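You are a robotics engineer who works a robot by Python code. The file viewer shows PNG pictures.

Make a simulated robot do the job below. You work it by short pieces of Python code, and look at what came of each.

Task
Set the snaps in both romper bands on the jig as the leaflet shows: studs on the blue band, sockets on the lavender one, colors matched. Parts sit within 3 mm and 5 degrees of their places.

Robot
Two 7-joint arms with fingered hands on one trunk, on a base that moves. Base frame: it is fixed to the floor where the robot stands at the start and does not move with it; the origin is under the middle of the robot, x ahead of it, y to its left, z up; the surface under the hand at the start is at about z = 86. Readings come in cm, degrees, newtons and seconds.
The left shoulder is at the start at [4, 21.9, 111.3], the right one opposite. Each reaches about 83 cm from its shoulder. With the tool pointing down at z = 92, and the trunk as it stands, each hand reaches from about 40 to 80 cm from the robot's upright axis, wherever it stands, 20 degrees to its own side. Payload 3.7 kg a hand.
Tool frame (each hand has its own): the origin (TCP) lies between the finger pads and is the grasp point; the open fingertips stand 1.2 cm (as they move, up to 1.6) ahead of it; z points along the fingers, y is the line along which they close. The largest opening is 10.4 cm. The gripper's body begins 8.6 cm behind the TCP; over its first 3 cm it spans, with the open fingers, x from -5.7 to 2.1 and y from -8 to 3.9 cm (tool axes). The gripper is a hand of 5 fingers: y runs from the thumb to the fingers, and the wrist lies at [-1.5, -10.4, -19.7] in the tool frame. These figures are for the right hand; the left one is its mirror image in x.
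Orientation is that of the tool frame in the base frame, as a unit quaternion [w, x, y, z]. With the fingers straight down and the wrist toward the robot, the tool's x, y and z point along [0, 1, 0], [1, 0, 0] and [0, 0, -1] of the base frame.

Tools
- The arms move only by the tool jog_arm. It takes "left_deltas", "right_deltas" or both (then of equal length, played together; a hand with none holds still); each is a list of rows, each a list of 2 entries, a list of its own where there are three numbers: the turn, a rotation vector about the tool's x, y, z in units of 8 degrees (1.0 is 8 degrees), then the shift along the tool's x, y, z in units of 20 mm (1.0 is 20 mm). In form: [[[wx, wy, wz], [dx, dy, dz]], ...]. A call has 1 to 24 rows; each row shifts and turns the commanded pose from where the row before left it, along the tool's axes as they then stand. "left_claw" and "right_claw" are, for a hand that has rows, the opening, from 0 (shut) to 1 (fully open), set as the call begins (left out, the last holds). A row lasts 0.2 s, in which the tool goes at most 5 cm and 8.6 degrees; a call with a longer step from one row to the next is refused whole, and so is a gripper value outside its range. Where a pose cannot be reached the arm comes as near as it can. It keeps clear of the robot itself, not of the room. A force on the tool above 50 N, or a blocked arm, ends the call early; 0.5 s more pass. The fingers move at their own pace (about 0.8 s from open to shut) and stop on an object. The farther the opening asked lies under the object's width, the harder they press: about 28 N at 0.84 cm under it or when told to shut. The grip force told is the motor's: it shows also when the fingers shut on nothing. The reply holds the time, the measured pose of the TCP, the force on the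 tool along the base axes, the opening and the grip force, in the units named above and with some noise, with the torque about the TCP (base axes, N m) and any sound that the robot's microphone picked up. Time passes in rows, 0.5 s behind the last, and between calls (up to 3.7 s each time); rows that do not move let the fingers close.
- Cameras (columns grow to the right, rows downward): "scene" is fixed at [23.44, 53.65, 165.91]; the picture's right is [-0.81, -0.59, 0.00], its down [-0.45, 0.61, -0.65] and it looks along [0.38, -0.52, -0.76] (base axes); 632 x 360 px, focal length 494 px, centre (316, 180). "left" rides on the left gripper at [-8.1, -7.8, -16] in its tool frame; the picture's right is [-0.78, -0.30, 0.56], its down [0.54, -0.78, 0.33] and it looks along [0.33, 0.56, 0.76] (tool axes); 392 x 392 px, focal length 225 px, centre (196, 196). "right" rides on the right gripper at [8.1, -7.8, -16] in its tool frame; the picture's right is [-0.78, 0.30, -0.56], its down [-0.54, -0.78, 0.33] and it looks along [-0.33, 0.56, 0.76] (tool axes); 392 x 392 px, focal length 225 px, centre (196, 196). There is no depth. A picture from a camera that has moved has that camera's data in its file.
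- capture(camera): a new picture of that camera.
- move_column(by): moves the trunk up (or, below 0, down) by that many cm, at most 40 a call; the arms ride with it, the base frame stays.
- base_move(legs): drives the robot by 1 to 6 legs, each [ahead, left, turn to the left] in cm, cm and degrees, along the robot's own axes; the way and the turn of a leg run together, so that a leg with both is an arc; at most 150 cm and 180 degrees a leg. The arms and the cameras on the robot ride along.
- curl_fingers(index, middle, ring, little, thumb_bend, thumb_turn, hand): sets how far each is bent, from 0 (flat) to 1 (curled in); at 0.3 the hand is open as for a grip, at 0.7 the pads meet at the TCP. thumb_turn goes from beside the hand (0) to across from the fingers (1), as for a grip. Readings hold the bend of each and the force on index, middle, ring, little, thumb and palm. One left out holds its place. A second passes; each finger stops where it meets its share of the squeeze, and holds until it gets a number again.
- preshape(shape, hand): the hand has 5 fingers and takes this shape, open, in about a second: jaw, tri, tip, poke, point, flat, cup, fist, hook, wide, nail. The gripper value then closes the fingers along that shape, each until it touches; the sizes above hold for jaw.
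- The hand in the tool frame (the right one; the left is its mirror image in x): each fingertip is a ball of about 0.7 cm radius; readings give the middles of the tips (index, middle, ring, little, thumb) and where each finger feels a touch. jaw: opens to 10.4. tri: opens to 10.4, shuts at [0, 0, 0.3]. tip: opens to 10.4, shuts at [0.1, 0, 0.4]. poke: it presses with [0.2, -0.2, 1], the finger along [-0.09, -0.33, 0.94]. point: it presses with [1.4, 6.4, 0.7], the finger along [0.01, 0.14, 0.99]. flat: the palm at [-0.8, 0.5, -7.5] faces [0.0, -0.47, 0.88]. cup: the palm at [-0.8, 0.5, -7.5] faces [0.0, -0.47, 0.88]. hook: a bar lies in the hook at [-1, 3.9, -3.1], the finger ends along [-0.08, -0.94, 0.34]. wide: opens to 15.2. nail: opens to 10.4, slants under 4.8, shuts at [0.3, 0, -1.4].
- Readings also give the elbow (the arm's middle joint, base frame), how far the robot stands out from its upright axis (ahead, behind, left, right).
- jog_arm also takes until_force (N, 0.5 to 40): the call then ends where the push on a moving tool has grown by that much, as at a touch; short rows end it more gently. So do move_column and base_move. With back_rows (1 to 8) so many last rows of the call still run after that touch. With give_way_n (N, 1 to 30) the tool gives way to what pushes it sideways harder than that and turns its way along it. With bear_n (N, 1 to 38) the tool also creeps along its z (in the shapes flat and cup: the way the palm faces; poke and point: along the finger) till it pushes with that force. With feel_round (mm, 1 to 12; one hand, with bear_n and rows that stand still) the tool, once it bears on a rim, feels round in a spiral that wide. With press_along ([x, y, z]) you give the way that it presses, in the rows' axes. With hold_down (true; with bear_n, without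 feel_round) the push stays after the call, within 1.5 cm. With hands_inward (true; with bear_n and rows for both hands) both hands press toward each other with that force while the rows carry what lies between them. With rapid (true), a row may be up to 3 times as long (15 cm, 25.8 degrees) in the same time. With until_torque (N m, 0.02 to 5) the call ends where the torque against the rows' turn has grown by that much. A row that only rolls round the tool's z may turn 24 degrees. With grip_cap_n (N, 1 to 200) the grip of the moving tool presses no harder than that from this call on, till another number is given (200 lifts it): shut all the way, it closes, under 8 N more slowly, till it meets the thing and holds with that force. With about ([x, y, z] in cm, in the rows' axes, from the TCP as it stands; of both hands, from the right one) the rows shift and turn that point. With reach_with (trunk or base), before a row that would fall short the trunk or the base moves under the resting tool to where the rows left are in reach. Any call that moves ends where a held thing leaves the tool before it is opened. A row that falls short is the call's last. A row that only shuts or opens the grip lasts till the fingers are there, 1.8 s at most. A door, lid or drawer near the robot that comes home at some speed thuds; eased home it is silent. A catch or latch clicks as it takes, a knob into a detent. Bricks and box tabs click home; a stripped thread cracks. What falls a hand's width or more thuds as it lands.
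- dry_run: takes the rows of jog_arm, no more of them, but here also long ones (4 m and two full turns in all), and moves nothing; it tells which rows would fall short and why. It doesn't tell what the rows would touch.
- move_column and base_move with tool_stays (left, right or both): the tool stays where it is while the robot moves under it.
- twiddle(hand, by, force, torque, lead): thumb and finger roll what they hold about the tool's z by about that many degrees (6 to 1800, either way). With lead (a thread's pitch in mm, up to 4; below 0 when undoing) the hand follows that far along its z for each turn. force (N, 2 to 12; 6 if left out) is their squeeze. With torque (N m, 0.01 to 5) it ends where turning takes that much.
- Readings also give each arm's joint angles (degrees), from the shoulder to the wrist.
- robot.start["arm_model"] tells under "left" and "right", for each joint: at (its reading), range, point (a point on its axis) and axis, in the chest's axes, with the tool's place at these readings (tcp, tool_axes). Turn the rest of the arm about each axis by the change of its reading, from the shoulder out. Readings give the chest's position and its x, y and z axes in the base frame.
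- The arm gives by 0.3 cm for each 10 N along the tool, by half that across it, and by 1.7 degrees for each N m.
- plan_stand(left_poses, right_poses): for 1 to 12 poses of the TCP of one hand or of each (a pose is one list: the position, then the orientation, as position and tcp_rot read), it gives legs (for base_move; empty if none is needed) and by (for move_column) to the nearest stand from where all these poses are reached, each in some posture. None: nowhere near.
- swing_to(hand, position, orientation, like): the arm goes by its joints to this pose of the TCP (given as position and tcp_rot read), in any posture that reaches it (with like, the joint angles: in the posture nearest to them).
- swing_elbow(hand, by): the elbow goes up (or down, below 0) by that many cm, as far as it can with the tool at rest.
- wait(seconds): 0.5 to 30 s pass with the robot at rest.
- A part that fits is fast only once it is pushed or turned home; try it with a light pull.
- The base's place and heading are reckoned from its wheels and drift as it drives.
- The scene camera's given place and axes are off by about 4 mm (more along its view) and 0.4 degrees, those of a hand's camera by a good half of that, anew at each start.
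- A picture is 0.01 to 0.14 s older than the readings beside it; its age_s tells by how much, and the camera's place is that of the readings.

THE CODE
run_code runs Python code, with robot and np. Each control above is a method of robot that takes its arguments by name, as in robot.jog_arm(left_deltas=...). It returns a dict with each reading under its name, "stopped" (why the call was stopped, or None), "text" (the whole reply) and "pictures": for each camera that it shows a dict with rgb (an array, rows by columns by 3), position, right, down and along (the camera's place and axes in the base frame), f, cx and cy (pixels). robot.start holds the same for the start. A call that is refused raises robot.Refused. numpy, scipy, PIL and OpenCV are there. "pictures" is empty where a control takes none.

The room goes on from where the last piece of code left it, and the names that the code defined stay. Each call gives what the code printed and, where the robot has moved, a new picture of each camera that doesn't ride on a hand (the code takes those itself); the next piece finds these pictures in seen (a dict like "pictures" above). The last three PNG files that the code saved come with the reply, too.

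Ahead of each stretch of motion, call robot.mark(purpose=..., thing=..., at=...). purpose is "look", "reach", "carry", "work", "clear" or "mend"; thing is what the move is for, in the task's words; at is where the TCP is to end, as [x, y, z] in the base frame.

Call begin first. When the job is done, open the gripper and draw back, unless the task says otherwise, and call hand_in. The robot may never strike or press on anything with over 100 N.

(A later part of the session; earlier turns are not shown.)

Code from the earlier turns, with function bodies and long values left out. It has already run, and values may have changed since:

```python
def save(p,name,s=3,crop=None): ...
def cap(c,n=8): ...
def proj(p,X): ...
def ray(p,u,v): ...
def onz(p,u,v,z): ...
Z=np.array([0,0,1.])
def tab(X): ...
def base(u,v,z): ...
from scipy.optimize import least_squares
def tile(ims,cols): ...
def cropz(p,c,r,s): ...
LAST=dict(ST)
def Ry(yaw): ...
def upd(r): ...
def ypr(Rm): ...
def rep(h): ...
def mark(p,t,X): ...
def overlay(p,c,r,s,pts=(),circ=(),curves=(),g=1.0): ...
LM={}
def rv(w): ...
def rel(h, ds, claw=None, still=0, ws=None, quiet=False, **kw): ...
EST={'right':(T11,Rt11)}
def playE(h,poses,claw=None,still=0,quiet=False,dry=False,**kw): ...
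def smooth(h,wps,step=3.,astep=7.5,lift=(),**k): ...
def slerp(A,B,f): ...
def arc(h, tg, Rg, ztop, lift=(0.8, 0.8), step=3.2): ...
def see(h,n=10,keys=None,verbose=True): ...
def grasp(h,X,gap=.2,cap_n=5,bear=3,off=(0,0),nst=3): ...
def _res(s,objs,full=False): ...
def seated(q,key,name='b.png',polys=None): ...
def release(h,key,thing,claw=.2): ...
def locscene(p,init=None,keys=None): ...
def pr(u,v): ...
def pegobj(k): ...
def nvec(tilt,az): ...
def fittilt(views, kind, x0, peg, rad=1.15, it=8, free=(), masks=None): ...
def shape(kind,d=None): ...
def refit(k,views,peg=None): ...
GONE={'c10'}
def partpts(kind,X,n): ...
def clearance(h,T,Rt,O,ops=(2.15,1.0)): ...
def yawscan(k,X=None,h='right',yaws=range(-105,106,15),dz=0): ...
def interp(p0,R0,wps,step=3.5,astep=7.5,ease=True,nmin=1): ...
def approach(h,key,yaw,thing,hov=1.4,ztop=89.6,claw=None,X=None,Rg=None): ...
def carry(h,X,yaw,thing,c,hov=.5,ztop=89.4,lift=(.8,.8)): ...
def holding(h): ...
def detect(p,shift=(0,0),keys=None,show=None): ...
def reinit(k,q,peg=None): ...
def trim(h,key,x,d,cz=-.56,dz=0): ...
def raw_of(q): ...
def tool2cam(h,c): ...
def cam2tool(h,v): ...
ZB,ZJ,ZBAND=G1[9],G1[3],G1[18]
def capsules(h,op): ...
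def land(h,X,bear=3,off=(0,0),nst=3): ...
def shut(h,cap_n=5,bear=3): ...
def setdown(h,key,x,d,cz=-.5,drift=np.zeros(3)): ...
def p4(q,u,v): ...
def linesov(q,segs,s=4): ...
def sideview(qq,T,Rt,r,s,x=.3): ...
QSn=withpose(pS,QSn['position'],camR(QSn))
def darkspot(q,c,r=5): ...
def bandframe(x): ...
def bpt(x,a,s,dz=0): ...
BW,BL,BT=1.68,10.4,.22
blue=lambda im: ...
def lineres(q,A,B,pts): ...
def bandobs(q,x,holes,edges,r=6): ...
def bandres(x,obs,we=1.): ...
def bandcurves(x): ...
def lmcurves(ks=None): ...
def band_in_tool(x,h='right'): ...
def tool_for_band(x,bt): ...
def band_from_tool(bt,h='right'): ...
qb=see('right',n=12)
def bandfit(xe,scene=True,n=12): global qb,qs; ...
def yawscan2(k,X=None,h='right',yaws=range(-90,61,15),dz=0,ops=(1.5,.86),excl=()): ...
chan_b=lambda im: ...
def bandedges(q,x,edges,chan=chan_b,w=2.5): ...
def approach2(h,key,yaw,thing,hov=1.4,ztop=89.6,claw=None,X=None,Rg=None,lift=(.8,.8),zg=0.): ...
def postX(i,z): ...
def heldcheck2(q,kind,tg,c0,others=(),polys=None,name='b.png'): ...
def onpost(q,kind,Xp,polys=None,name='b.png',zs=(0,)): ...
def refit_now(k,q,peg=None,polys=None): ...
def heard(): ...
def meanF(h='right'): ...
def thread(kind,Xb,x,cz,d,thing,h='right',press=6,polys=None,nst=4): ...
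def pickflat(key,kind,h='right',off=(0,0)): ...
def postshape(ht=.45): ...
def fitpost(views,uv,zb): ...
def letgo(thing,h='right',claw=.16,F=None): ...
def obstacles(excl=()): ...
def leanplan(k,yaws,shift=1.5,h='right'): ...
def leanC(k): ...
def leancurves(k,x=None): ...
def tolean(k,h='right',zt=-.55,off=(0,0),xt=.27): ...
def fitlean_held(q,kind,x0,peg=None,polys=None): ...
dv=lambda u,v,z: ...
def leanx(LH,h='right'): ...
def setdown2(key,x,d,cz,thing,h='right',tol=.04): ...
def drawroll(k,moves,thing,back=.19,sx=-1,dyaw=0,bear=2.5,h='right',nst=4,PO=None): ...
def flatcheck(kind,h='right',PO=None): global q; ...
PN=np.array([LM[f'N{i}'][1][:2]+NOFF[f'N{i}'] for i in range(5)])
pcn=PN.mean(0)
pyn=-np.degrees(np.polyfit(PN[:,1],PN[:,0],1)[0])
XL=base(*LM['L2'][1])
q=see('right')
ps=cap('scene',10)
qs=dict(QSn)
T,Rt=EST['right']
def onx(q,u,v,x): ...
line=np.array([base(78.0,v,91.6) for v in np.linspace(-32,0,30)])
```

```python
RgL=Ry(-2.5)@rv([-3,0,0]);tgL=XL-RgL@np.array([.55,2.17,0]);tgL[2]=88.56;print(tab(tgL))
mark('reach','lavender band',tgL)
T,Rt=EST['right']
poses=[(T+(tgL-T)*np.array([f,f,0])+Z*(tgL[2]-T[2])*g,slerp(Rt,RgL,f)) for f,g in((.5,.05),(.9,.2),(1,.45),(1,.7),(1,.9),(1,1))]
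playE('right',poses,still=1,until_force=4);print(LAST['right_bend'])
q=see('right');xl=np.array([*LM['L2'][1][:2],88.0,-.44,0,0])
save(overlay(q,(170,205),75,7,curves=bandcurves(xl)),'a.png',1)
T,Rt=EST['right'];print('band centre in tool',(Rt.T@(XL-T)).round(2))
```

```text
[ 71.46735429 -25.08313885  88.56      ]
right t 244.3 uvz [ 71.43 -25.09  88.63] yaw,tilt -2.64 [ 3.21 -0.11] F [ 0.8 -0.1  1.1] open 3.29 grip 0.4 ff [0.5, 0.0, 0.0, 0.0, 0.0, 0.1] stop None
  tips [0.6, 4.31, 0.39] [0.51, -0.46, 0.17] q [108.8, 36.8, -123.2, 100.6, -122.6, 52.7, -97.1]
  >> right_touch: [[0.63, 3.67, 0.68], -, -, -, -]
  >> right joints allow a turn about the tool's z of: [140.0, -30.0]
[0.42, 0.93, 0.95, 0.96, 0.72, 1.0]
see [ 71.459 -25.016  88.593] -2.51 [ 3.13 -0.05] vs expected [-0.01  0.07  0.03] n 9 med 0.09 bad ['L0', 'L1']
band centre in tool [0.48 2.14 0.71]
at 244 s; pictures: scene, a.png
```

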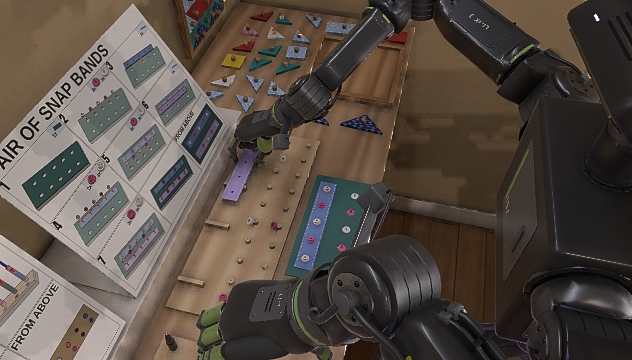

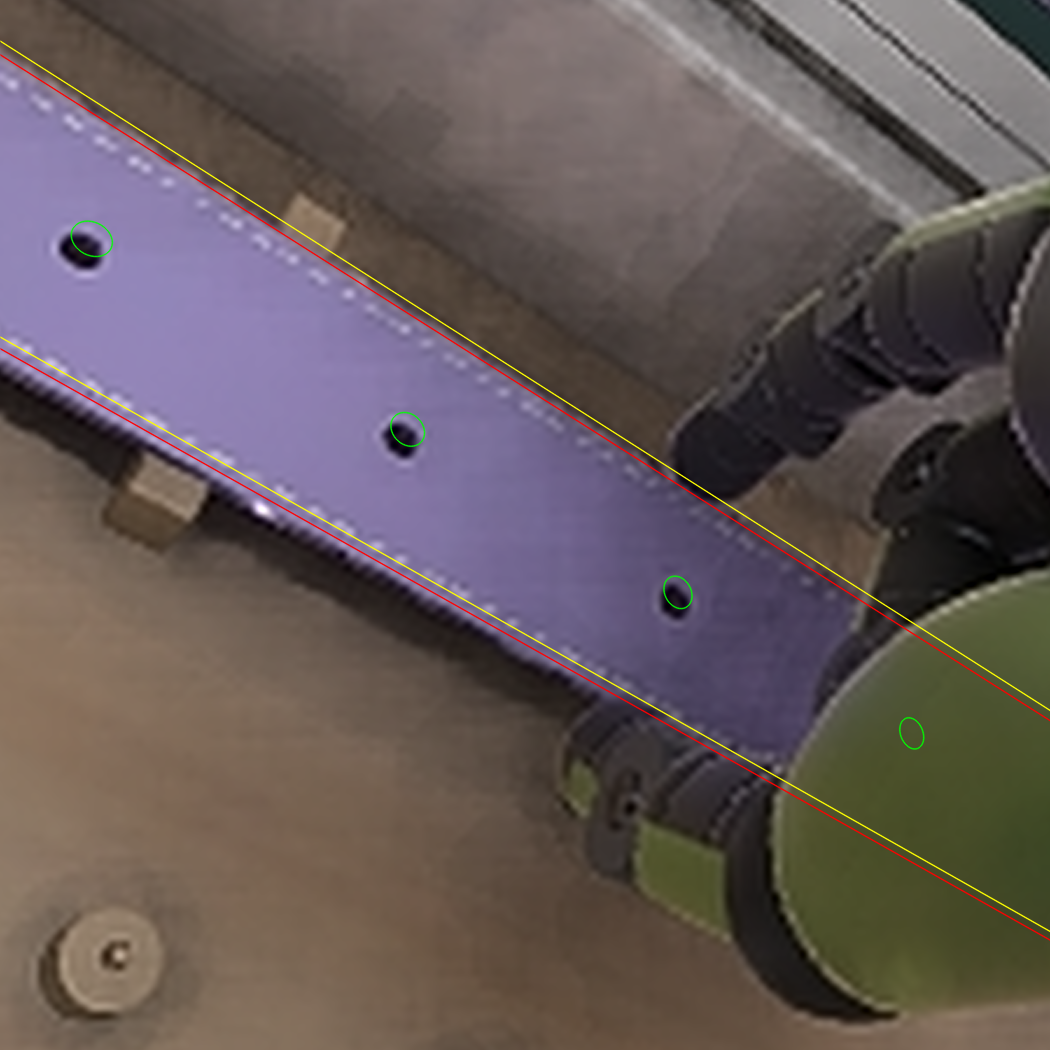

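```python
GONE.add('L')
T,Rt=EST['right'];playE('right',[(T+dv(0,-.05,-.09),Rt)],grip_cap_n=5,quiet=True)
upd(robot.curl_fingers(index=.48,thumb_bend=.75,hand='right'));rep('right');print(LAST['right_bend'])
q=see('right')
ob=bandobs(q,xl,(8.4,4.2,0),[])
y=least_squares(lambda y:np.concatenate(bandres([y[0],y[1],88.,y[2],0,0],ob)),xl[[0,1,3]]).x
xl=np.array([y[0],y[1],88.,y[2],0,0]);print(xl.round(3),[a.round(1) for a in bandres(xl,ob)],band_in_tool(xl)[0].round(2))
save(overlay(q,(170,205),75,7,curves=bandcurves(xl)),'a.png',1)
```

```text
right t 246.3 uvz [ 71.45 -25.12  88.52] yaw,tilt -2.64 [ 3.21 -0.11] F [-0.5 -0.4  0.8] open 3.02 grip 2.3 ff [2.4, 0.1, 0.1, 0.0, 2.5, 0.0] stop None
  tips [0.66, 4.52, 0.56] [0.43, -0.02, -0.01] q [108.6, 36.9, -123.3, 100.6, -122.7, 52.6, -97.1]
  >> right_touch: [[0.67, 3.9, 0.43], -, -, -, [0.6, 0.56, 0.24]]
[0.4, 0.93, 0.95, 0.96, 0.74, 1.0]
see [ 71.462 -25.104  88.457] -2.52 [ 3.06 -0.12] vs expected [ 0.   -0.04 -0.05] n 7 med 0.07 bad ['q5']
[ 73.748 -24.531  88.      0.34    0.      0.   ] [array([-0.5, -0.1]), array([ 1., -0.]), array([-0.4,  0.1])] [0.67 2.23 0.58]
at 246 s; pictures: scene, a.png
```

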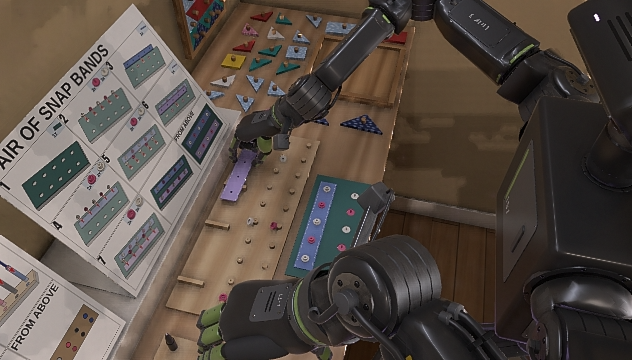

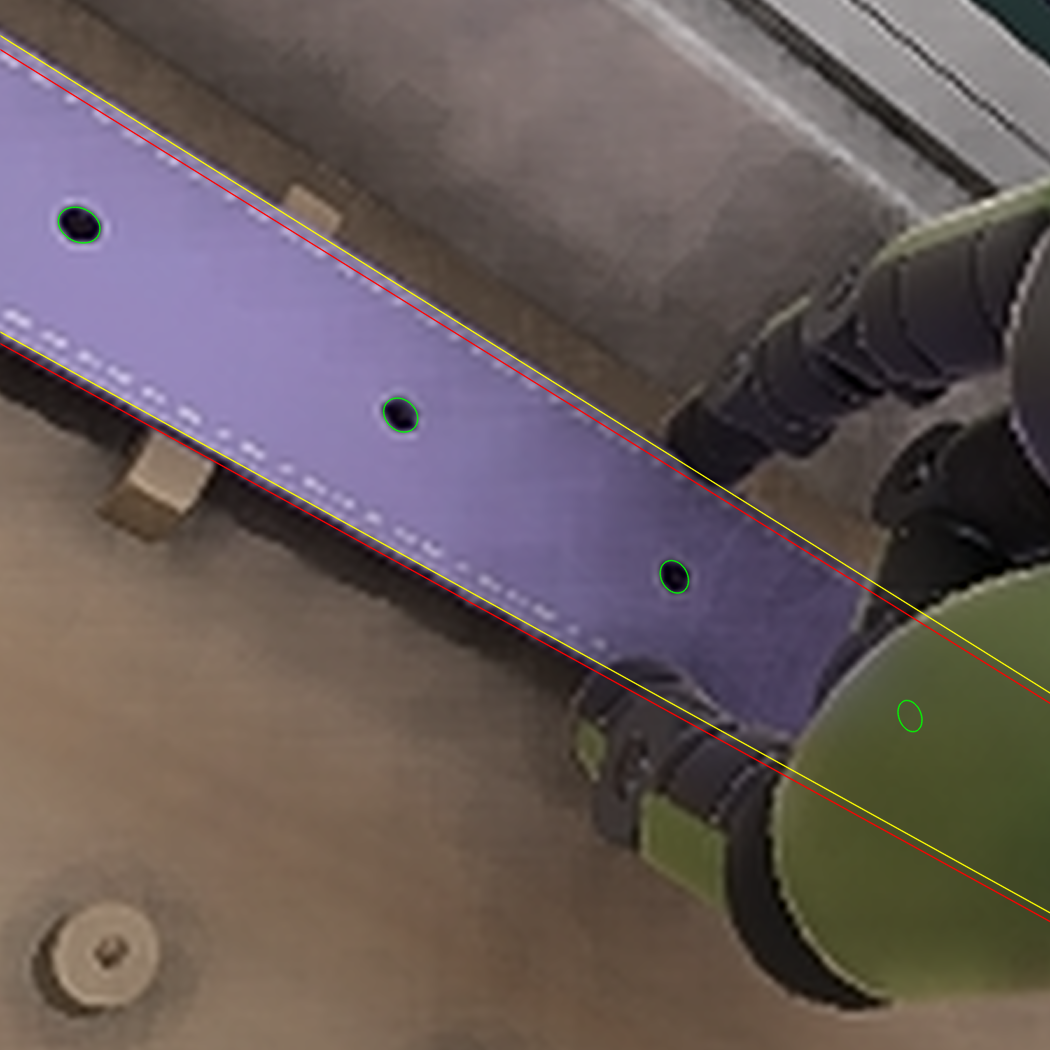

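```python
BTL=band_in_tool(xl)
Pn=PN;xt=np.array([*pcn,88.95,pyn,4.5,0]);tgN,RgN=tool_for_band(xt,BTL);print(tab(tgN),ypr(RgN))
mark('carry','lavender band',tgN-Z*.8)
T,Rt=EST['right'];playE('right',[(T+dv(-u,0,z),Rt) for u,z in((0,.15),(0,.45),(.1,.8),(.25,1.05))],still=1)
def bandfit2(posts,scene=True,n=12,edges=False):
    global qb,qs
    qb=see('right',n=n);xe=band_from_tool(BTL)
    obs=bandobs(qb,xe,(8.4,4.2,0),[])
    if scene:
        ps=cap('scene',10);qs=dict(QSn);qs['rgb']=ps['rgb'];obs+=bandobs(qs,xe,scene,[],r=4)
    xn=least_squares(lambda x:np.r_[np.concatenate(bandres(x,obs)),(x[4]-xe[4])/1],xe).x
    print('rigid',xe.round(3),'fit',xn.round(3),[a.round(1) for a in bandres(xn,obs)])
    if posts is not None: print('holes-posts',[(tab(bpt(xn,0,s,-BT))-np.r_[p,ZJ+.7]).round(2).tolist() for s,p in zip((8.4,4.2,0,-4.2,-8.4),posts)])
    save(tile([overlay(qb,(100,165),45,8,curves=bandcurves(xn)),overlay(qb,(185,215),45,8,curves=bandcurves(xn)),overlay(qb,proj(qb,bpt(xn,-BW,-BL)),15,24,curves=bandcurves(xn)),overlay(qs,proj(qs,bpt(xn,0,2)),45,8,curves=bandcurves(xn))],2),'b.png',1)
    return xe,xn
xe,xn=bandfit2(None,scene=(8.4,4.2,0))
```

```text
[ 47.06124903 -13.64351163  89.22610449] (np.float64(-3.39), array([ 7.54, -0.2 ]))
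right t 247.8 uvz [ 71.24 -25.13  89.44] yaw,tilt -2.64 [ 3.11 -0.17] F [-0.1 -0.9  0.4] open 2.52 grip 0.1 ff [0.1, 0.1, 0.1, 0.0, 0.1, 0.0] stop stopped in row 5 (right hand): the held thing left the tool; the commanded pose is now the measured one
  tips [0.67, 4.12, 0.6] [0.53, 0.1, -0.07] q [109.9, 37.4, -122.9, 101.4, -121.5, 53.3, -97.9]
  >> right joints allow a turn about the tool's z of: [140.0, -30.0]
  >> stopped in row 5 (right hand): the held thing left the tool; the commanded pose is now the measured one
see [ 71.218 -25.124  89.445] -2.54 [ 3.13 -0.2 ] vs expected [ 0.01 -0.02 -0.06] n 7 med 0.1 bad ['q5', 'q6']
code83:10: RuntimeWarning: invalid value encountered in divide
  c=np.array([(w*xx).sum(),(w*yy).sum()])/w.sum()
Traceback (most recent call last):
  File "code181", line 16, in <module>
    xe,xn=bandfit2(None,scene=(8.4,4.2,0))
          ~~~~~~~~^^^^^^^^^^^^^^^^^^^^^^^^
  File "code181", line 8, in bandfit2
    obs=bandobs(qb,xe,(8.4,4.2,0),[])
  File "code84", line 5, in bandobs
    ob.append(('h',q,s,darkspot(q,proj(q,bpt(x,0,s)),r)))
                       ~~~~~~~~^^^^^^^^^^^^^^^^^^^^^^^^
  File "code83", line 5, in darkspot
    x0,y0=int(round(c[0])),int(round(c[1]));R=r+2
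              ~~~~~^^^^^^
ValueError: cannot convert float NaN to integer
at 248 s; pictures: scene
```

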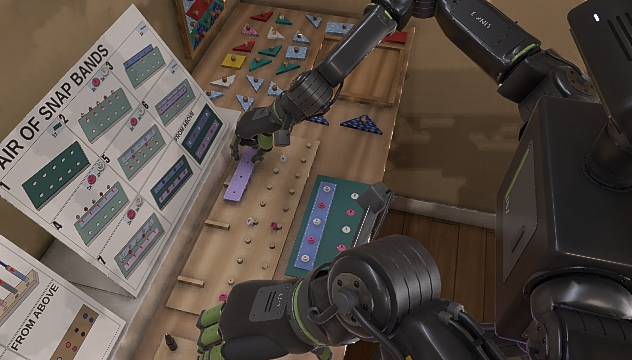

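```python
q=qb
ps=cap('scene',10);qs=dict(QSn);qs['rgb']=ps['rgb']
save(overlay(q,(170,205),110,4.5,curves=bandcurves(xl)),'a.png',1);save(overlay(qs,(248,165),45,9,curves=bandcurves(xl)),'b.png',1)
print(LAST['text'])
```

```text
t: 247.8
left_position: [40.79, 38.82, 113.44]
left_tcp_rot: [0.0, 0.561, 0.828, -0.002]
left_wrist_force: [0.0, -0.4, 0.4]
left_moment: [-0.01, 0.02, -0.01]
left_opening: 10.35
left_finger_force: 0.0
left_shape: jaw
left_bend: [0.3, 0.3, 0.3, 0.3, 0.3, 0.97]
left_finger forces: [0.1, 0.0, 0.0, 0.0, 0.0, 0.1]
left_fingertips: [[-0.6, 5.8, 0.31], [1.13, 5.85, 0.38], [2.78, 5.97, 0.02], [4.36, 5.69, -1.88], [0.03, -5.92, 0.25]]
left_joint angles: [-0.1, 118.4, 32.3, 122.2, 105.3, -71.6, 46.2]
left_elbow: [3.01, 45.75, 127.69]
right_position: [75.48, 2.99, 89.44]
right_tcp_rot: [0.016, 0.58, 0.814, 0.022]
right_wrist_force: [0.2, -0.9, 0.4]
right_moment: [-0.02, 0.01, -0.03]
right_opening: 2.52
right_finger_force: 0.1
right_shape: fingers
right_bend: [0.42, 0.93, 0.95, 0.96, 0.75, 1.0]
right_finger forces: [0.1, 0.1, 0.1, 0.0, 0.1, 0.0]
right_fingertips: [[0.67, 4.12, 0.6], [-0.88, -0.42, -4.68], [-2.5, -0.68, -5.64], [-3.63, -0.74, -6.16], [0.53, 0.1, -0.07]]
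right_joint angles: [109.9, 37.4, -122.9, 101.4, -121.5, 53.3, -97.9]
right_elbow: [57.72, -28.41, 119.39]
right joints allow a turn about the tool's z of: [140.0, -30.0]
trunk travel left (down, up): [-35.4, 11.7]
robot x, y, heading: [15.97, -1.89, 21.8]
stands out: [62.4, 37.2, 57.2, 47.5]
chest position: [16.07, -2.06, 111.64]
chest axes: [[0.9299, 0.3677, -0.0013], [-0.3677, 0.9299, -0.0006], [0.001, 0.0011, 1.0]]
stopped in row 5 (right hand): the held thing left the tool; the commanded pose is now the measured one
at 248 s; pictures: a.png, b.png
```

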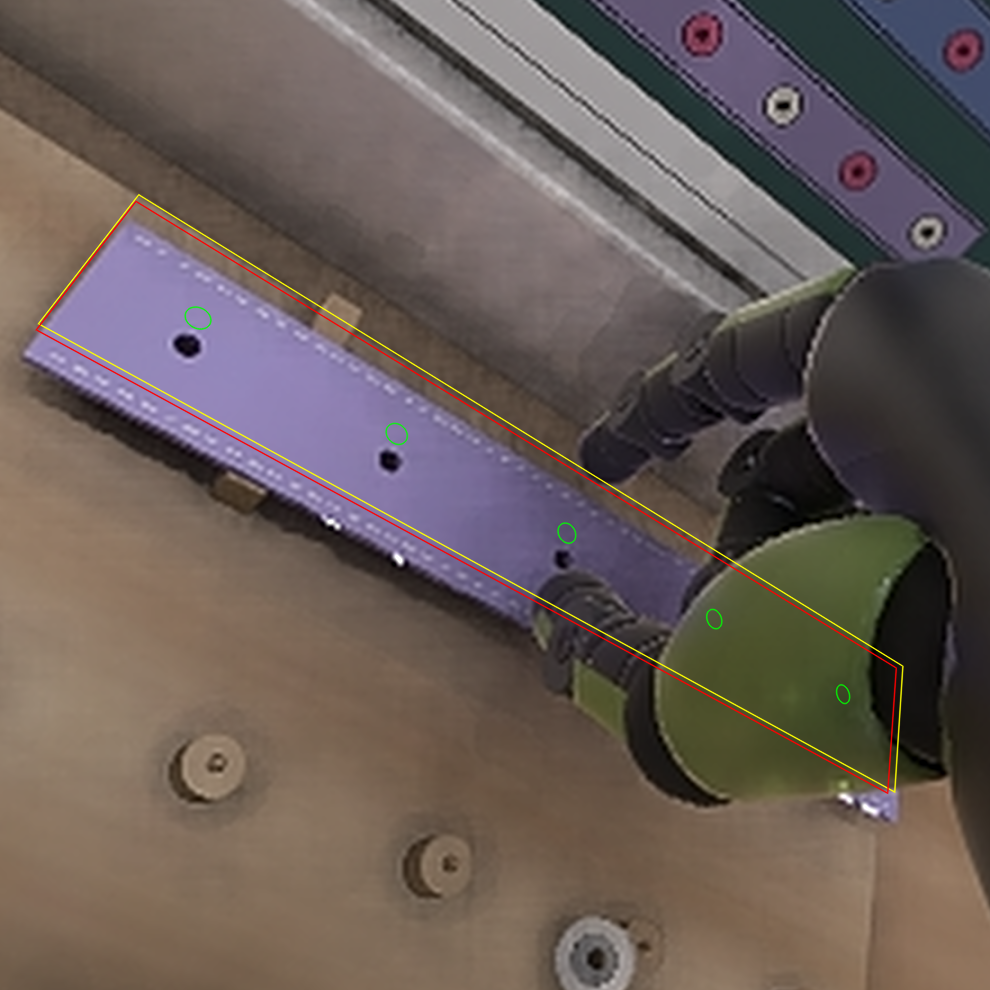

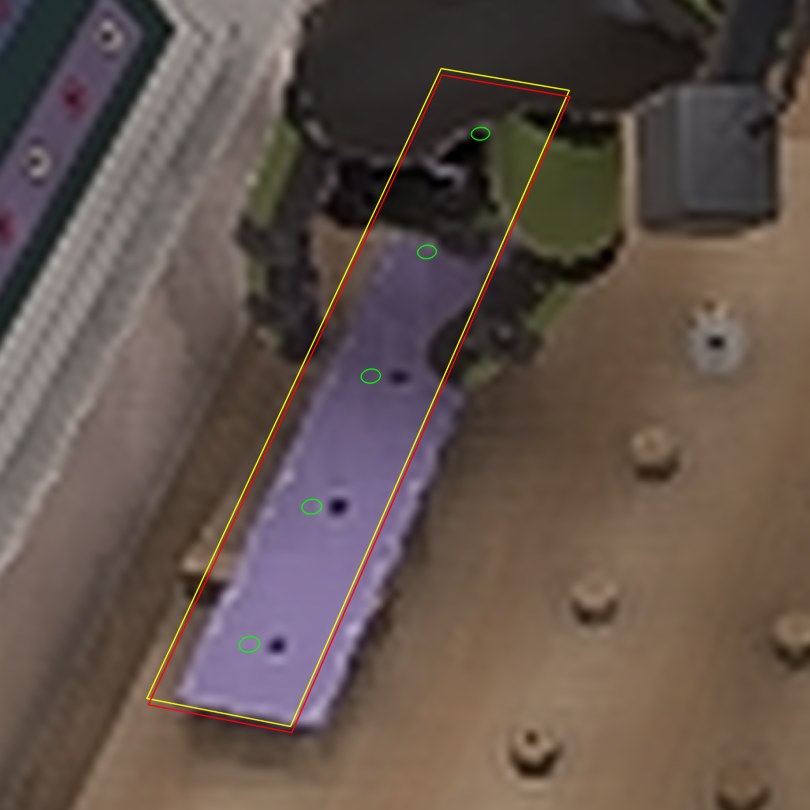

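```python
x0=xl+[-.55,-.1,0,0,0,0]
ob=bandobs(q,x0,(8.4,4.2),[])+bandobs(qs,x0,(8.4,4.2,0),[],r=4)
y=least_squares(lambda y:np.concatenate(bandres([y[0],y[1],88.,y[2],0,0],ob)),x0[[0,1,3]]).x
xl=np.array([y[0],y[1],88.,y[2],0,0]);print(xl.round(3),[a.round(1) for a in bandres(xl,ob)])
XL=base(*xl[:3]);RgL=Ry(xl[3]-3)@rv([-5.2,0,0]);tgL=XL-RgL@np.array([.58,1.85,0]);tgL[2]=88.44;print(tab(tgL))
mark('mend','lavender band',tgL)
upd(robot.curl_fingers(index=.37,thumb_bend=.69,hand='right'));rep('right');print(LAST['right_bend'])
```

```text
[ 73.114 -24.631  88.      0.267   0.      0.   ] [array([-0.1, -0.4]), array([0.3, 0.3]), array([0.4, 0.2]), array([0.7, 0.7]), array([-0.7,  0. ])]
[ 71.24601752 -25.12281686  88.44      ]
right t 248.9 uvz [ 71.23 -25.13  89.43] yaw,tilt -2.48 [ 3.11 -0.17] F [ 0.  -0.5  0.2] open 4.3 grip 0.0 ff [0.0, 0.0, 0.1, 0.0, 0.0, 0.1] stop None
  tips [0.66, 4.86, 0.4] [0.41, -0.9, 0.35] q [109.9, 37.4, -122.9, 101.4, -121.5, 53.3, -97.8]
[0.37, 0.93, 0.95, 0.96, 0.69, 1.0]
at 249 s; pictures: scene
```

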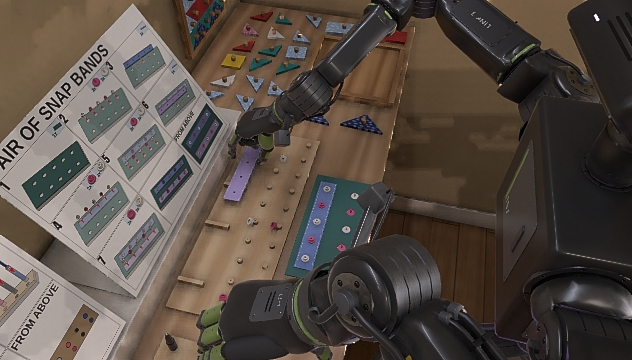

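```python
RgL=Ry(xl[3]-3)@rv([-4.7,0,0]);tgL=XL-RgL@np.array([.56,1.88,0]);tgL[2]=88.44
T,Rt=EST['right']
poses=[(T+(tgL-T)*np.array([f,f,0])+Z*(tgL[2]-T[2])*g,slerp(Rt,RgL,f)) for f,g in((.6,.25),(1,.6),(1,.88),(1,1))]
playE('right',poses,still=1)
q=see('right');print(band_in_tool(xl)[0].round(2))
T,Rt=EST['right']
for nm,i in(('index',0),('thumb',4)): print(nm,tab(T+Rt@(np.array(LAST['right_fingertips'][i])+[0,.03,.2])).round(2))
save(overlay(q,(170,205),75,7,curves=bandcurves(xl)),'a.png',1)
```

```text
right t 250.1 uvz [ 71.15 -25.17  88.51] yaw,tilt -2.53 [ 4.6  -0.57] F [-0.4 -0.1  0.2] open 4.33 grip 0.1 ff [0.0, 0.0, 0.0, 0.0, 0.0, 0.0] stop None
  tips [0.59, 5.02, 0.43] [0.41, -0.9, 0.35] q [108.4, 37.5, -123.2, 102.6, -126.3, 53.4, -94.4]
  >> right joints allow a turn about the tool's z of: [150.0, -30.0]
see [ 71.189 -25.076  88.444] -2.49 [ 4.76 -0.35] vs expected [-0.03  0.02  0.  ] n 6 med 0.06 bad []
[0.53 1.86 0.6 ]
index [ 76.3  -24.71  88.23]
thumb [ 70.39 -24.63  87.82]
at 250 s; pictures: scene, a.png
```

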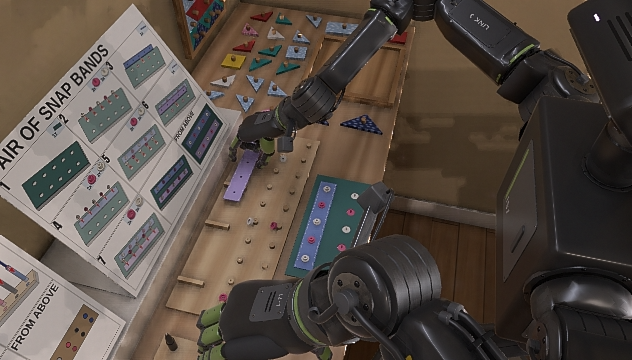

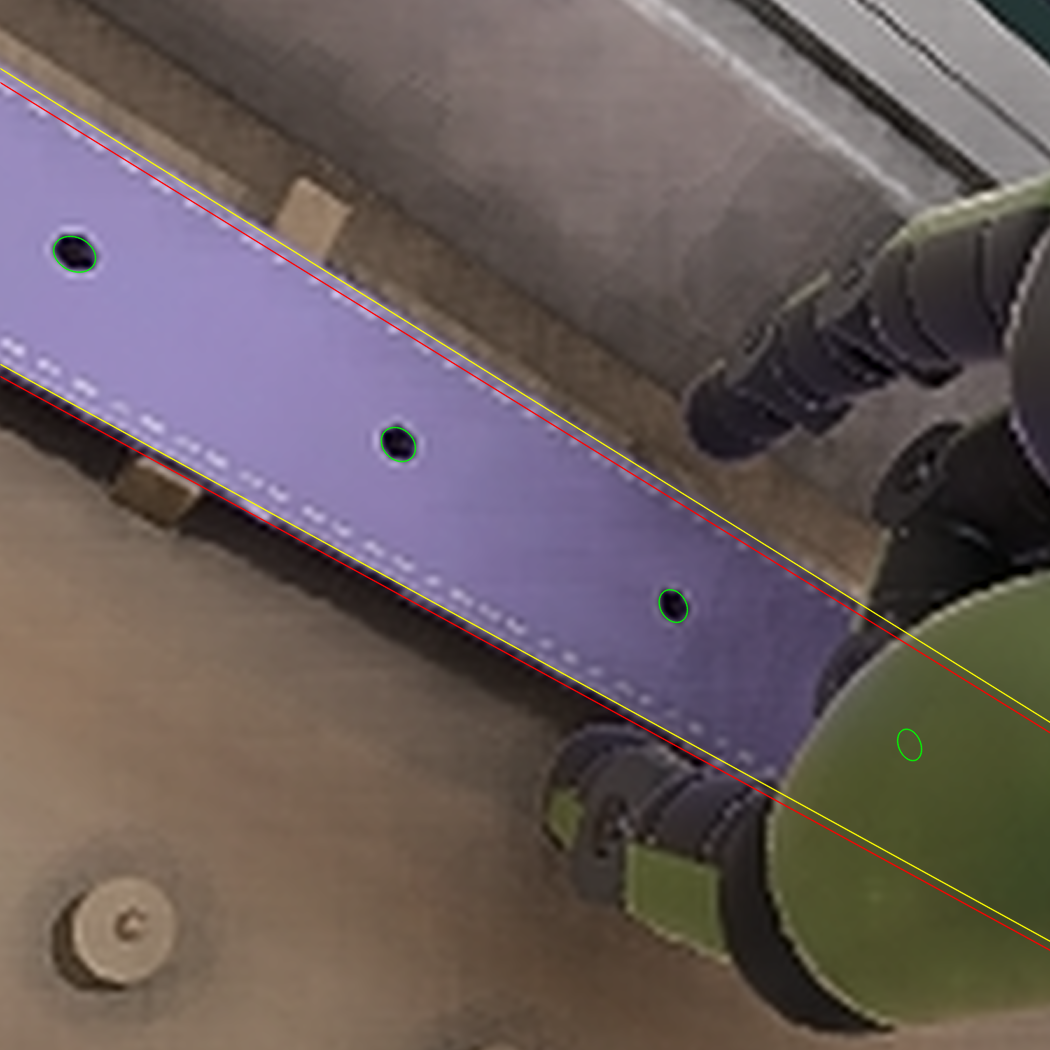

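```python
import inspect
q=see('right',n=10)
T,Rt=EST['right']
for i in (0,4): print(tab(T+Rt@np.array(LAST['right_fingertips'][i])).round(2))
print(xl, [tab(bpt(xl,a,0)).round(2) for a in (-BW,BW)])
save(tile([overlay(q,(196,196),196,2,curves=bandcurves(xl)),overlay(q,(185,205),60,6,curves=bandcurves(xl))],2),'b.png',1)
```

```text
see [ 71.19  -25.076  88.447] -2.49 [ 4.76 -0.34] vs expected [0. 0. 0.] n 6 med 0.06 bad []
[ 76.25 -24.71  88.43]
[ 70.34 -24.63  88.02]
[ 73.11396035 -24.6313128   88.           0.26736754   0.
   0.        ] [array([ 71.43, -24.64,  88.  ]), array([ 74.79, -24.62,  88.  ])]
at 250 s; pictures: b.png
```

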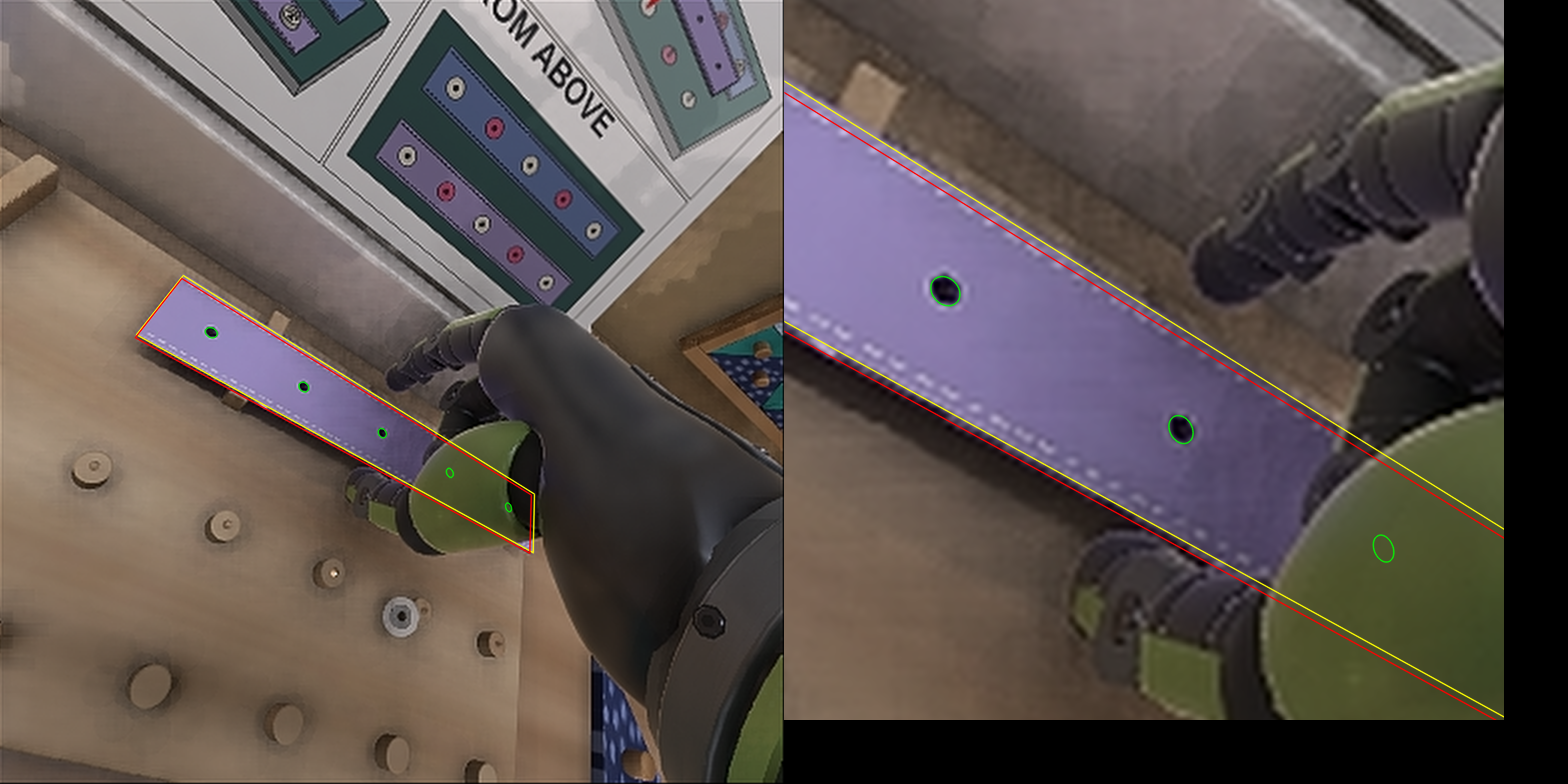

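```python
mark('mend','lavender band',EST['right'][0])
r=upd(robot.curl_fingers(index=.47,thumb_bend=.715,hand='right'));rep('right');print(LAST['right_bend'])
T,Rt=EST['right']
for i in (0,4): print(tab(T+Rt@np.array(LAST['right_fingertips'][i])).round(2))
```

```text
right t 251.0 uvz [ 71.16 -25.16  88.52] yaw,tilt -2.53 [ 4.6  -0.57] F [-0.7 -0.5  0.5] open 3.39 grip 0.1 ff [0.1, 0.1, 0.1, 0.0, 0.0, 0.1] stop None
  tips [0.59, 4.39, 0.47] [0.4, -0.49, 0.17] q [108.4, 37.5, -123.2, 102.6, -126.3, 53.4, -94.4]
[0.41, 0.93, 0.95, 0.96, 0.71, 1.0]
[ 75.63 -24.68  88.34]
[ 70.73 -24.66  88.24]
at 251 s; pictures: scene
```

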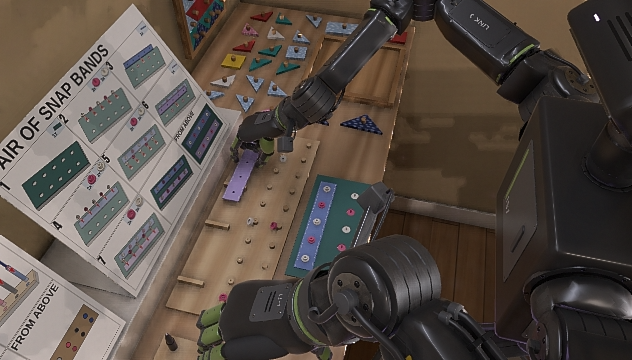

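```python
r=upd(robot.curl_fingers(index=.45,hand='right'));rep('right');print(LAST['right_bend'])
print([k for k in LAST if 'touch' in k]);print([l for l in LAST['text'].split('\n') if 'touch' in l])
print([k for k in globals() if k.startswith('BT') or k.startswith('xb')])
```

```text
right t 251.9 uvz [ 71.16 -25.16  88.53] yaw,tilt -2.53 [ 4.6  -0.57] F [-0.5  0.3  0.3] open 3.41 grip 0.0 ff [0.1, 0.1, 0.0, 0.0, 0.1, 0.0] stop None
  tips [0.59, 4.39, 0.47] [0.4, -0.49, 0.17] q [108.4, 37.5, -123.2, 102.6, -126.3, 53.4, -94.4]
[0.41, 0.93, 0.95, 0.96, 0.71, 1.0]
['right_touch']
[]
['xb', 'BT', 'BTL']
at 252 s; pictures: scene
```

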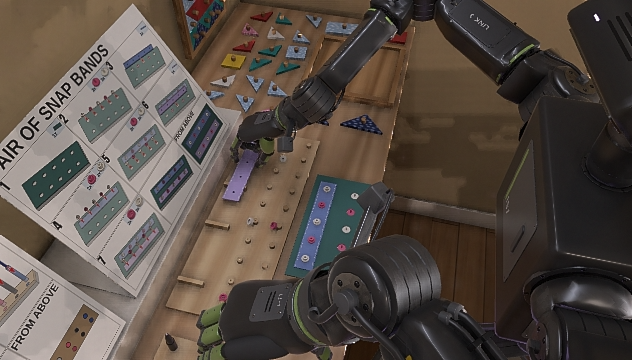

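```python
print('old touch',LAST.pop('right_touch'))
r=upd(robot.curl_fingers(index=.48,hand='right'));rep('right');print(LAST['right_bend'],LAST.get('right_touch'))
T,Rt=EST['right']
for i in (0,4): print(tab(T+Rt@np.array(LAST['right_fingertips'][i])).round(2))
```

```text
old touch [[0.67, 3.9, 0.43], None, None, None, [0.6, 0.56, 0.24]]
right t 253.2 uvz [ 71.16 -25.16  88.54] yaw,tilt -2.54 [ 4.95 -0.48] F [-0.5  0.4  0.3] open 3.08 grip 1.6 ff [1.6, 0.0, 0.0, 0.0, 1.8, 0.0] stop None
  tips [0.7, 3.95, 0.49] [0.47, -0.47, 0.27] q [108.4, 37.5, -123.2, 102.6, -126.3, 53.4, -94.3]
  >> right_touch: [[0.78, 3.49, 0.64], -, -, -, [0.45, 0.1, 0.36]]
[0.44, 0.93, 0.95, 0.96, 0.71, 1.0] [[0.78, 3.49, 0.64], None, None, None, [0.45, 0.1, 0.36]]
[ 75.19 -24.55  88.29]
[ 70.77 -24.59  88.14]
at 253 s; pictures: scene
```

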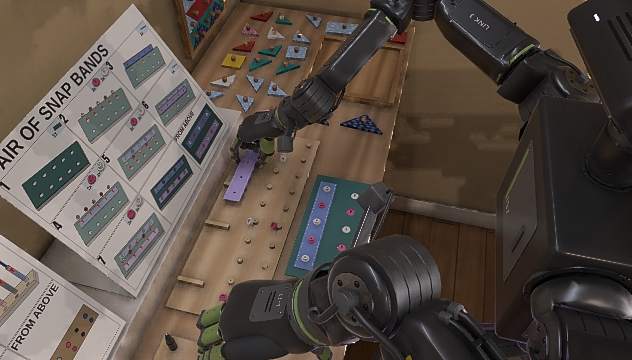

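```python
r=rel('right',[[0,0,.04],[0,0,.04]],ws=[[1.3,0,0],[1.3,0,0]],still=2);print(LAST['right_bend'])
q=see('right',n=10)
T,Rt=EST['right']
tc=LAST['right_touch']
for i in (0,4):
    c=T+Rt@np.array(LAST['right_fingertips'][i]);t=T+Rt@np.array(tc[i]);d=tab(t)-tab(c)
    print(tab(c).round(2),tab(t).round(2),'angle',np.degrees(np.arctan2(-d[2],abs(d[0]))).round(0))
```

```text
right t 254.1 uvz [ 71.2  -25.14  88.49] yaw,tilt -2.49 [2.26 0.1 ] F [-1.4 -0.8  0.9] open 3.05 grip 2.9 ff [2.6, 0.0, 0.0, 0.0, 2.9, 0.0] stop None
  tips [0.72, 4.08, 0.49] [0.46, -0.47, 0.09] q [108.6, 36.9, -123.0, 100.4, -121.4, 52.7, -98.1]
  >> right_touch: [[0.67, 3.59, 0.33], -, -, -, [0.59, 0.21, 0.31]]
  >> right joints allow a turn about the tool's z of: [140.0, -30.0]
[0.43, 0.93, 0.95, 0.96, 0.72, 1.0]
see [ 71.242 -25.048  88.442] -2.54 [2.33 0.05] vs expected [ 0.05  0.03 -0.  ] n 6 med 0.05 bad []
[ 75.37 -24.51  88.12] [ 74.87 -24.54  88.26] angle -16.0
[ 70.8  -24.57  88.33] [ 71.49 -24.47  88.14] angle 15.0
at 254 s; pictures: scene
```

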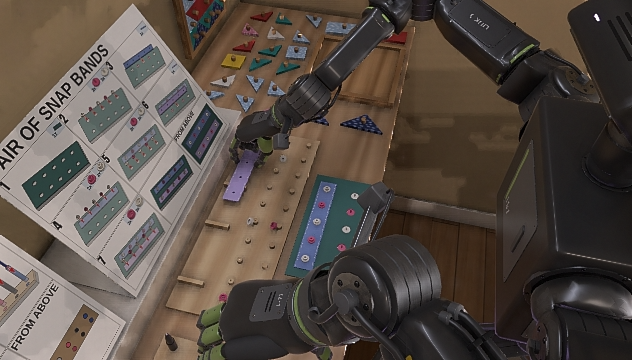

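```python
ps=cap('scene',10);qs=dict(QSn);qs['rgb']=ps['rgb']
obs=bandobs(q,xl,(8.4,4.2,0),[])+bandobs(qs,xl,(8.4,4.2,0),[],r=4)
xn=least_squares(lambda x:np.r_[np.concatenate(bandres(x,obs)),x[4]/1],xl).x
print(xn.round(3),[a.round(1) for a in bandres(xn,obs)])
xn2=least_squares(lambda x:np.concatenate(bandres(np.r_[x[0],x[1],88,x[2],0,0],obs)),xl[[0,1,3]]).x;print(xn2)
def ballc(i,r=.7):
    T,Rt=EST['right'];c=T+Rt@np.array(LAST['right_fingertips'][i]);return c
for i in (0,4): print(proj(q,ballc(i)))
save(tile([overlay(q,(196,196),196,2,curves=bandcurves(xn)),overlay(q,(190,212),45,9,curves=bandcurves(xn)),cropz(qs['rgb'],(250,155),30,12) if False else overlay(qs,(250,158),30,12,curves=bandcurves(xn))],3),'b.png',1)
```

```text
[ 7.3205e+01 -2.4545e+01  8.8030e+01  3.4000e-02  0.0000e+00 -3.3000e-02] [array([-0.1, -0.1]), array([0. , 0.4]), array([ 0.2, -0.3]), array([-0.3, -0.3]), array([-0.5, -0. ]), array([0.6, 0.5])]
[ 7.32217166e+01 -2.45506258e+01  4.14407411e-02]
[197.33721412 196.19195683]
[186.63963955 238.34848927]
at 254 s; pictures: none, as the robot has not moved
```

```python
T,Rt=EST['right'];tc=LAST['right_touch']
save(tile([overlay(q,(190,212),45,10,curves=bandcurves(xn),circ=[(ballc(0),.7,(255,255,0)),(ballc(4),.7,(255,255,0))],g=.7),overlay(qs,(250,158),30,15,g=.7)],2),'b.png',1)
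```

```text
at 254 s; pictures: b.png
```

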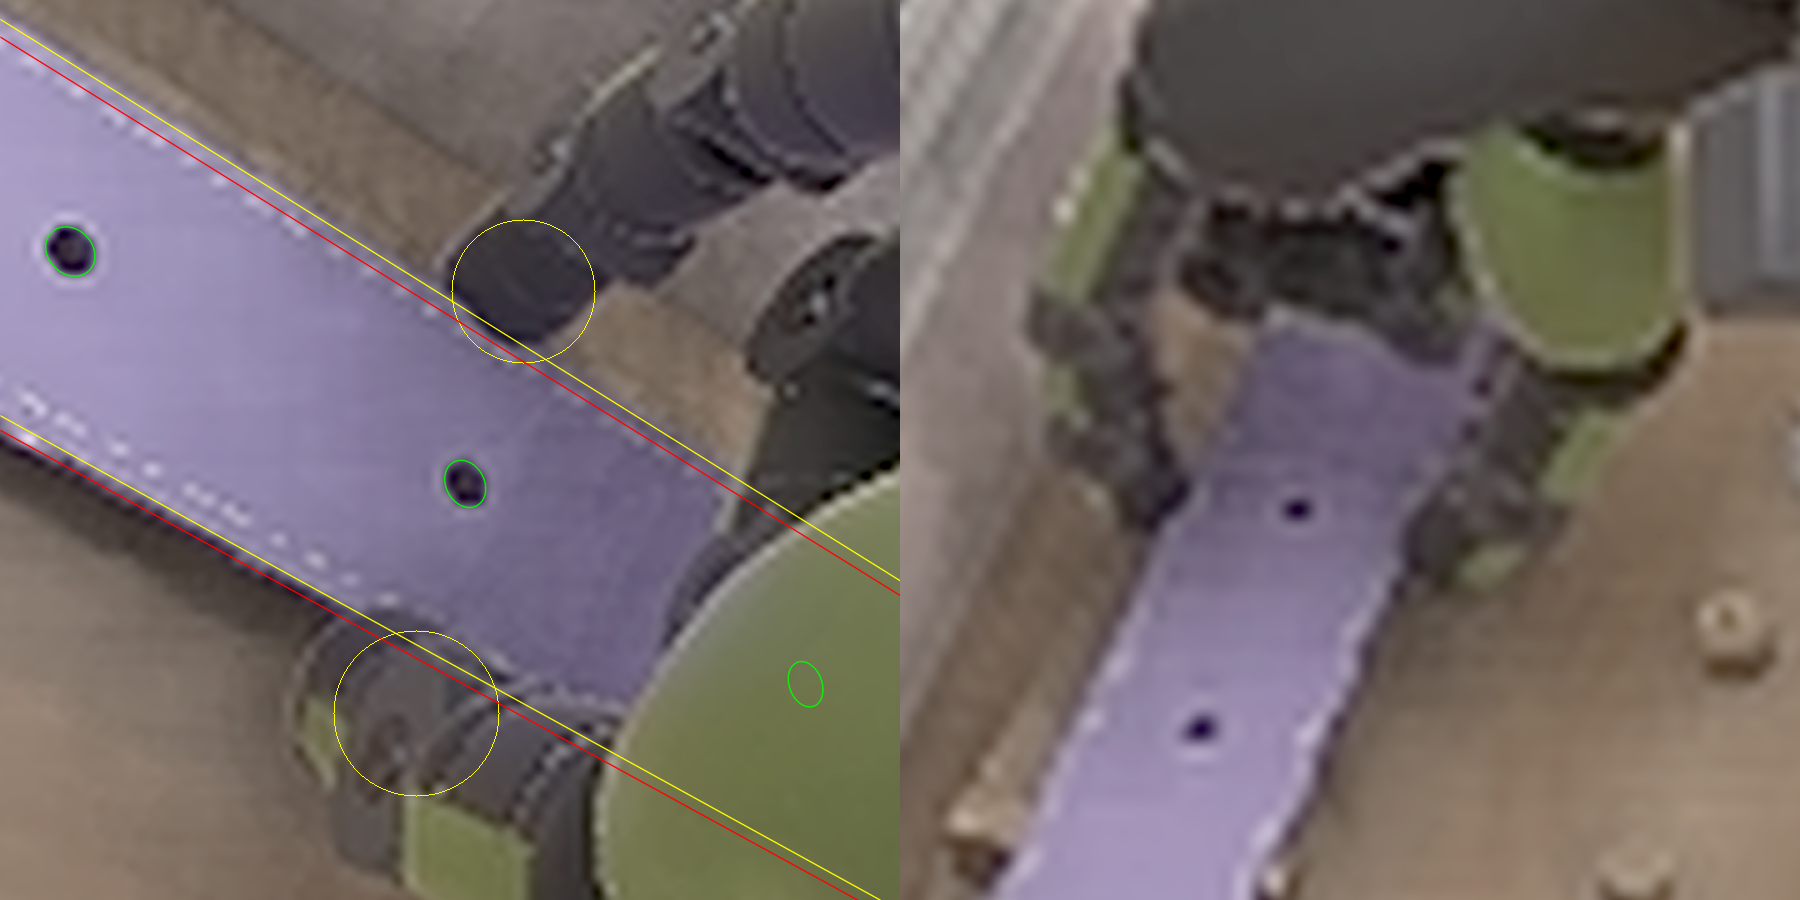

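```python
def tipsw():
    T,Rt=EST['right'];tc=LAST.get('right_touch') or [None]*5
    for i in (0,4):
        c=T+Rt@np.array(LAST['right_fingertips'][i])
        s=''
        if tc[i] is not None:
            t=T+Rt@np.array(tc[i]);d=tab(t)-tab(c);s=(tab(t).round(2),'angle',np.degrees(np.arctan2(-d[2],abs(d[0]))).round(0))
        print(i,tab(c).round(2),s)
LAST.pop('right_touch',None)
r=upd(robot.curl_fingers(index=.40,hand='right'));rep('right');print(LAST['right_bend']);tipsw()
```

```text
right t 255.3 uvz [ 71.25 -25.03  88.4 ] yaw,tilt -2.49 [2.26 0.1 ] F [-0.7  0.4  0. ] open 3.77 grip 0.1 ff [0.1, 0.1, 0.0, 0.0, 0.0, 0.0] stop None
  tips [0.57, 4.84, 0.55] [0.42, -0.51, 0.19] q [108.6, 36.9, -123.0, 100.4, -121.4, 52.7, -98.0]
[0.38, 0.93, 0.95, 0.96, 0.73, 1.0]
0 [ 76.12 -24.69  88.09] 
4 [ 70.76 -24.61  88.23]
at 255 s; pictures: scene
```

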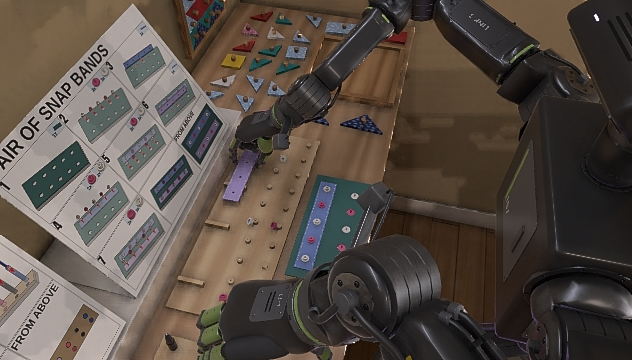

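```python
q=see('right',n=10);tipsw()
T,Rt=EST['right']
zt=(T+Rt@np.array(LAST['right_fingertips'][4]))[2]
dz=zt-88.02;print('dz',dz)
r=rel('right',[[0,0,dz]],ws=[[-1.6,0,0]],still=1)
q=see('right',n=10);tipsw()
```

```text
see [ 71.244 -25.054  88.381] -2.53 [2.29 0.03] vs expected [ 0.   -0.01 -0.06] n 6 med 0.05 bad []
0 [ 76.12 -24.7   88.03] 
4 [ 70.76 -24.61  88.17] 
dz 0.15135829436785286
right t 256.2 uvz [ 71.19 -25.14  88.38] yaw,tilt -2.64 [ 3.78 -0.15] F [ 1.1 -0.5 -0.5] open 4.04 grip 0.0 ff [0.1, 0.0, 0.0, 0.0, 0.0, 0.1] stop None
  tips [0.59, 4.98, 0.56] [0.42, -0.51, 0.19] q [108.3, 37.3, -123.1, 101.7, -124.6, 53.0, -95.6]
  >> right joints allow a turn about the tool's z of: [140.0, -30.0]
see [ 71.195 -25.062  88.261] -2.55 [ 3.75 -0.16] vs expected [-0.05 -0.01 -0.12] n 6 med 0.06 bad []
0 [ 76.22 -24.7   88.03] 
4 [ 70.72 -24.62  88.04]
at 256 s; pictures: scene
```

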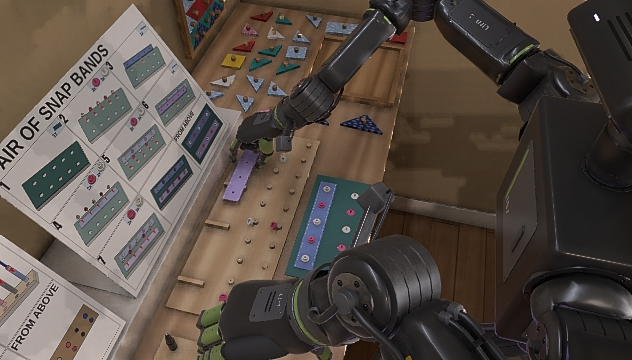

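```python
r=upd(robot.curl_fingers(index=.49,hand='right'));rep('right');print(LAST['right_bend'])
q=see('right',n=10);tipsw()
```

```text
right t 257.2 uvz [ 71.18 -25.13  88.39] yaw,tilt -2.55 [ 3.78 -0.15] F [-1.1  0.3 -0.3] open 4.2 grip 0.0 ff [0.1, 0.0, 0.0, 0.0, 0.0, 0.1] stop None
  tips [0.57, 5.2, 0.48] [0.42, -0.51, 0.19] q [108.3, 37.3, -123.1, 101.7, -124.6, 53.0, -95.6]
[0.34, 0.93, 0.95, 0.96, 0.73, 1.0]
see [ 71.194 -25.042  88.28 ] -2.52 [ 3.74 -0.16] vs expected [-0.    0.02  0.02] n 6 med 0.09 bad []
0 [ 76.43 -24.7   88.14] 
4 [ 70.72 -24.6   88.06]
at 257 s; pictures: scene
```

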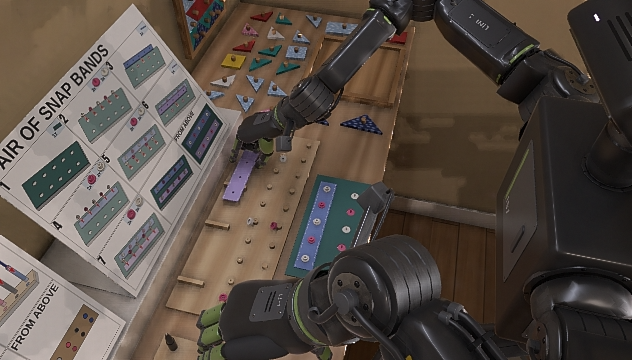

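```python
r=upd(robot.wait(seconds=1));rep('right');print(LAST['right_bend']);tipsw()
```

```text
right t 258.2 uvz [ 71.18 -25.13  88.39] yaw,tilt -2.55 [ 3.78 -0.15] F [-0.4 -0.   0. ] open 4.05 grip 0.0 ff [0.0, 0.0, 0.0, 0.0, 0.1, 0.0] stop None
  tips [0.65, 5.15, 0.5] [0.42, -0.51, 0.19] q [108.3, 37.3, -123.1, 101.7, -124.6, 53.0, -95.6]
[0.35, 0.93, 0.95, 0.96, 0.73, 1.0]
0 [ 76.39 -24.62  88.12] 
4 [ 70.72 -24.6   88.06]
at 258 s; pictures: scene
```

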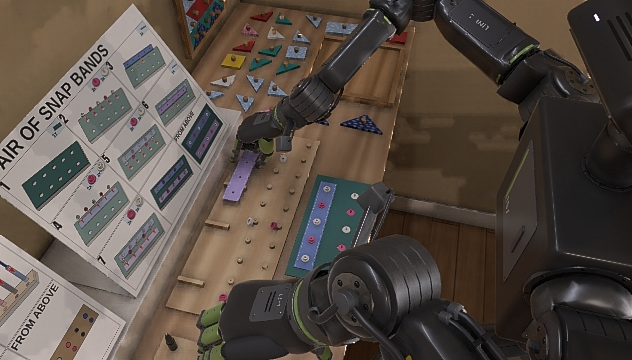

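```python
r=upd(robot.curl_fingers(index=.50,hand='right'));rep('right');print(LAST['right_bend']);tipsw()
```

```text
right t 259.0 uvz [ 71.18 -25.13  88.39] yaw,tilt -2.55 [ 3.78 -0.15] F [ 0.   0.3 -0.1] open 4.07 grip 0.0 ff [0.1, 0.1, 0.1, 0.1, 0.0, 0.0] stop None
  tips [0.65, 5.15, 0.5] [0.42, -0.51, 0.19] q [108.3, 37.3, -123.1, 101.7, -124.6, 53.0, -95.6]
[0.34, 0.93, 0.95, 0.96, 0.73, 1.0]
0 [ 76.39 -24.62  88.12] 
4 [ 70.72 -24.6   88.06]
at 259 s; pictures: scene
```

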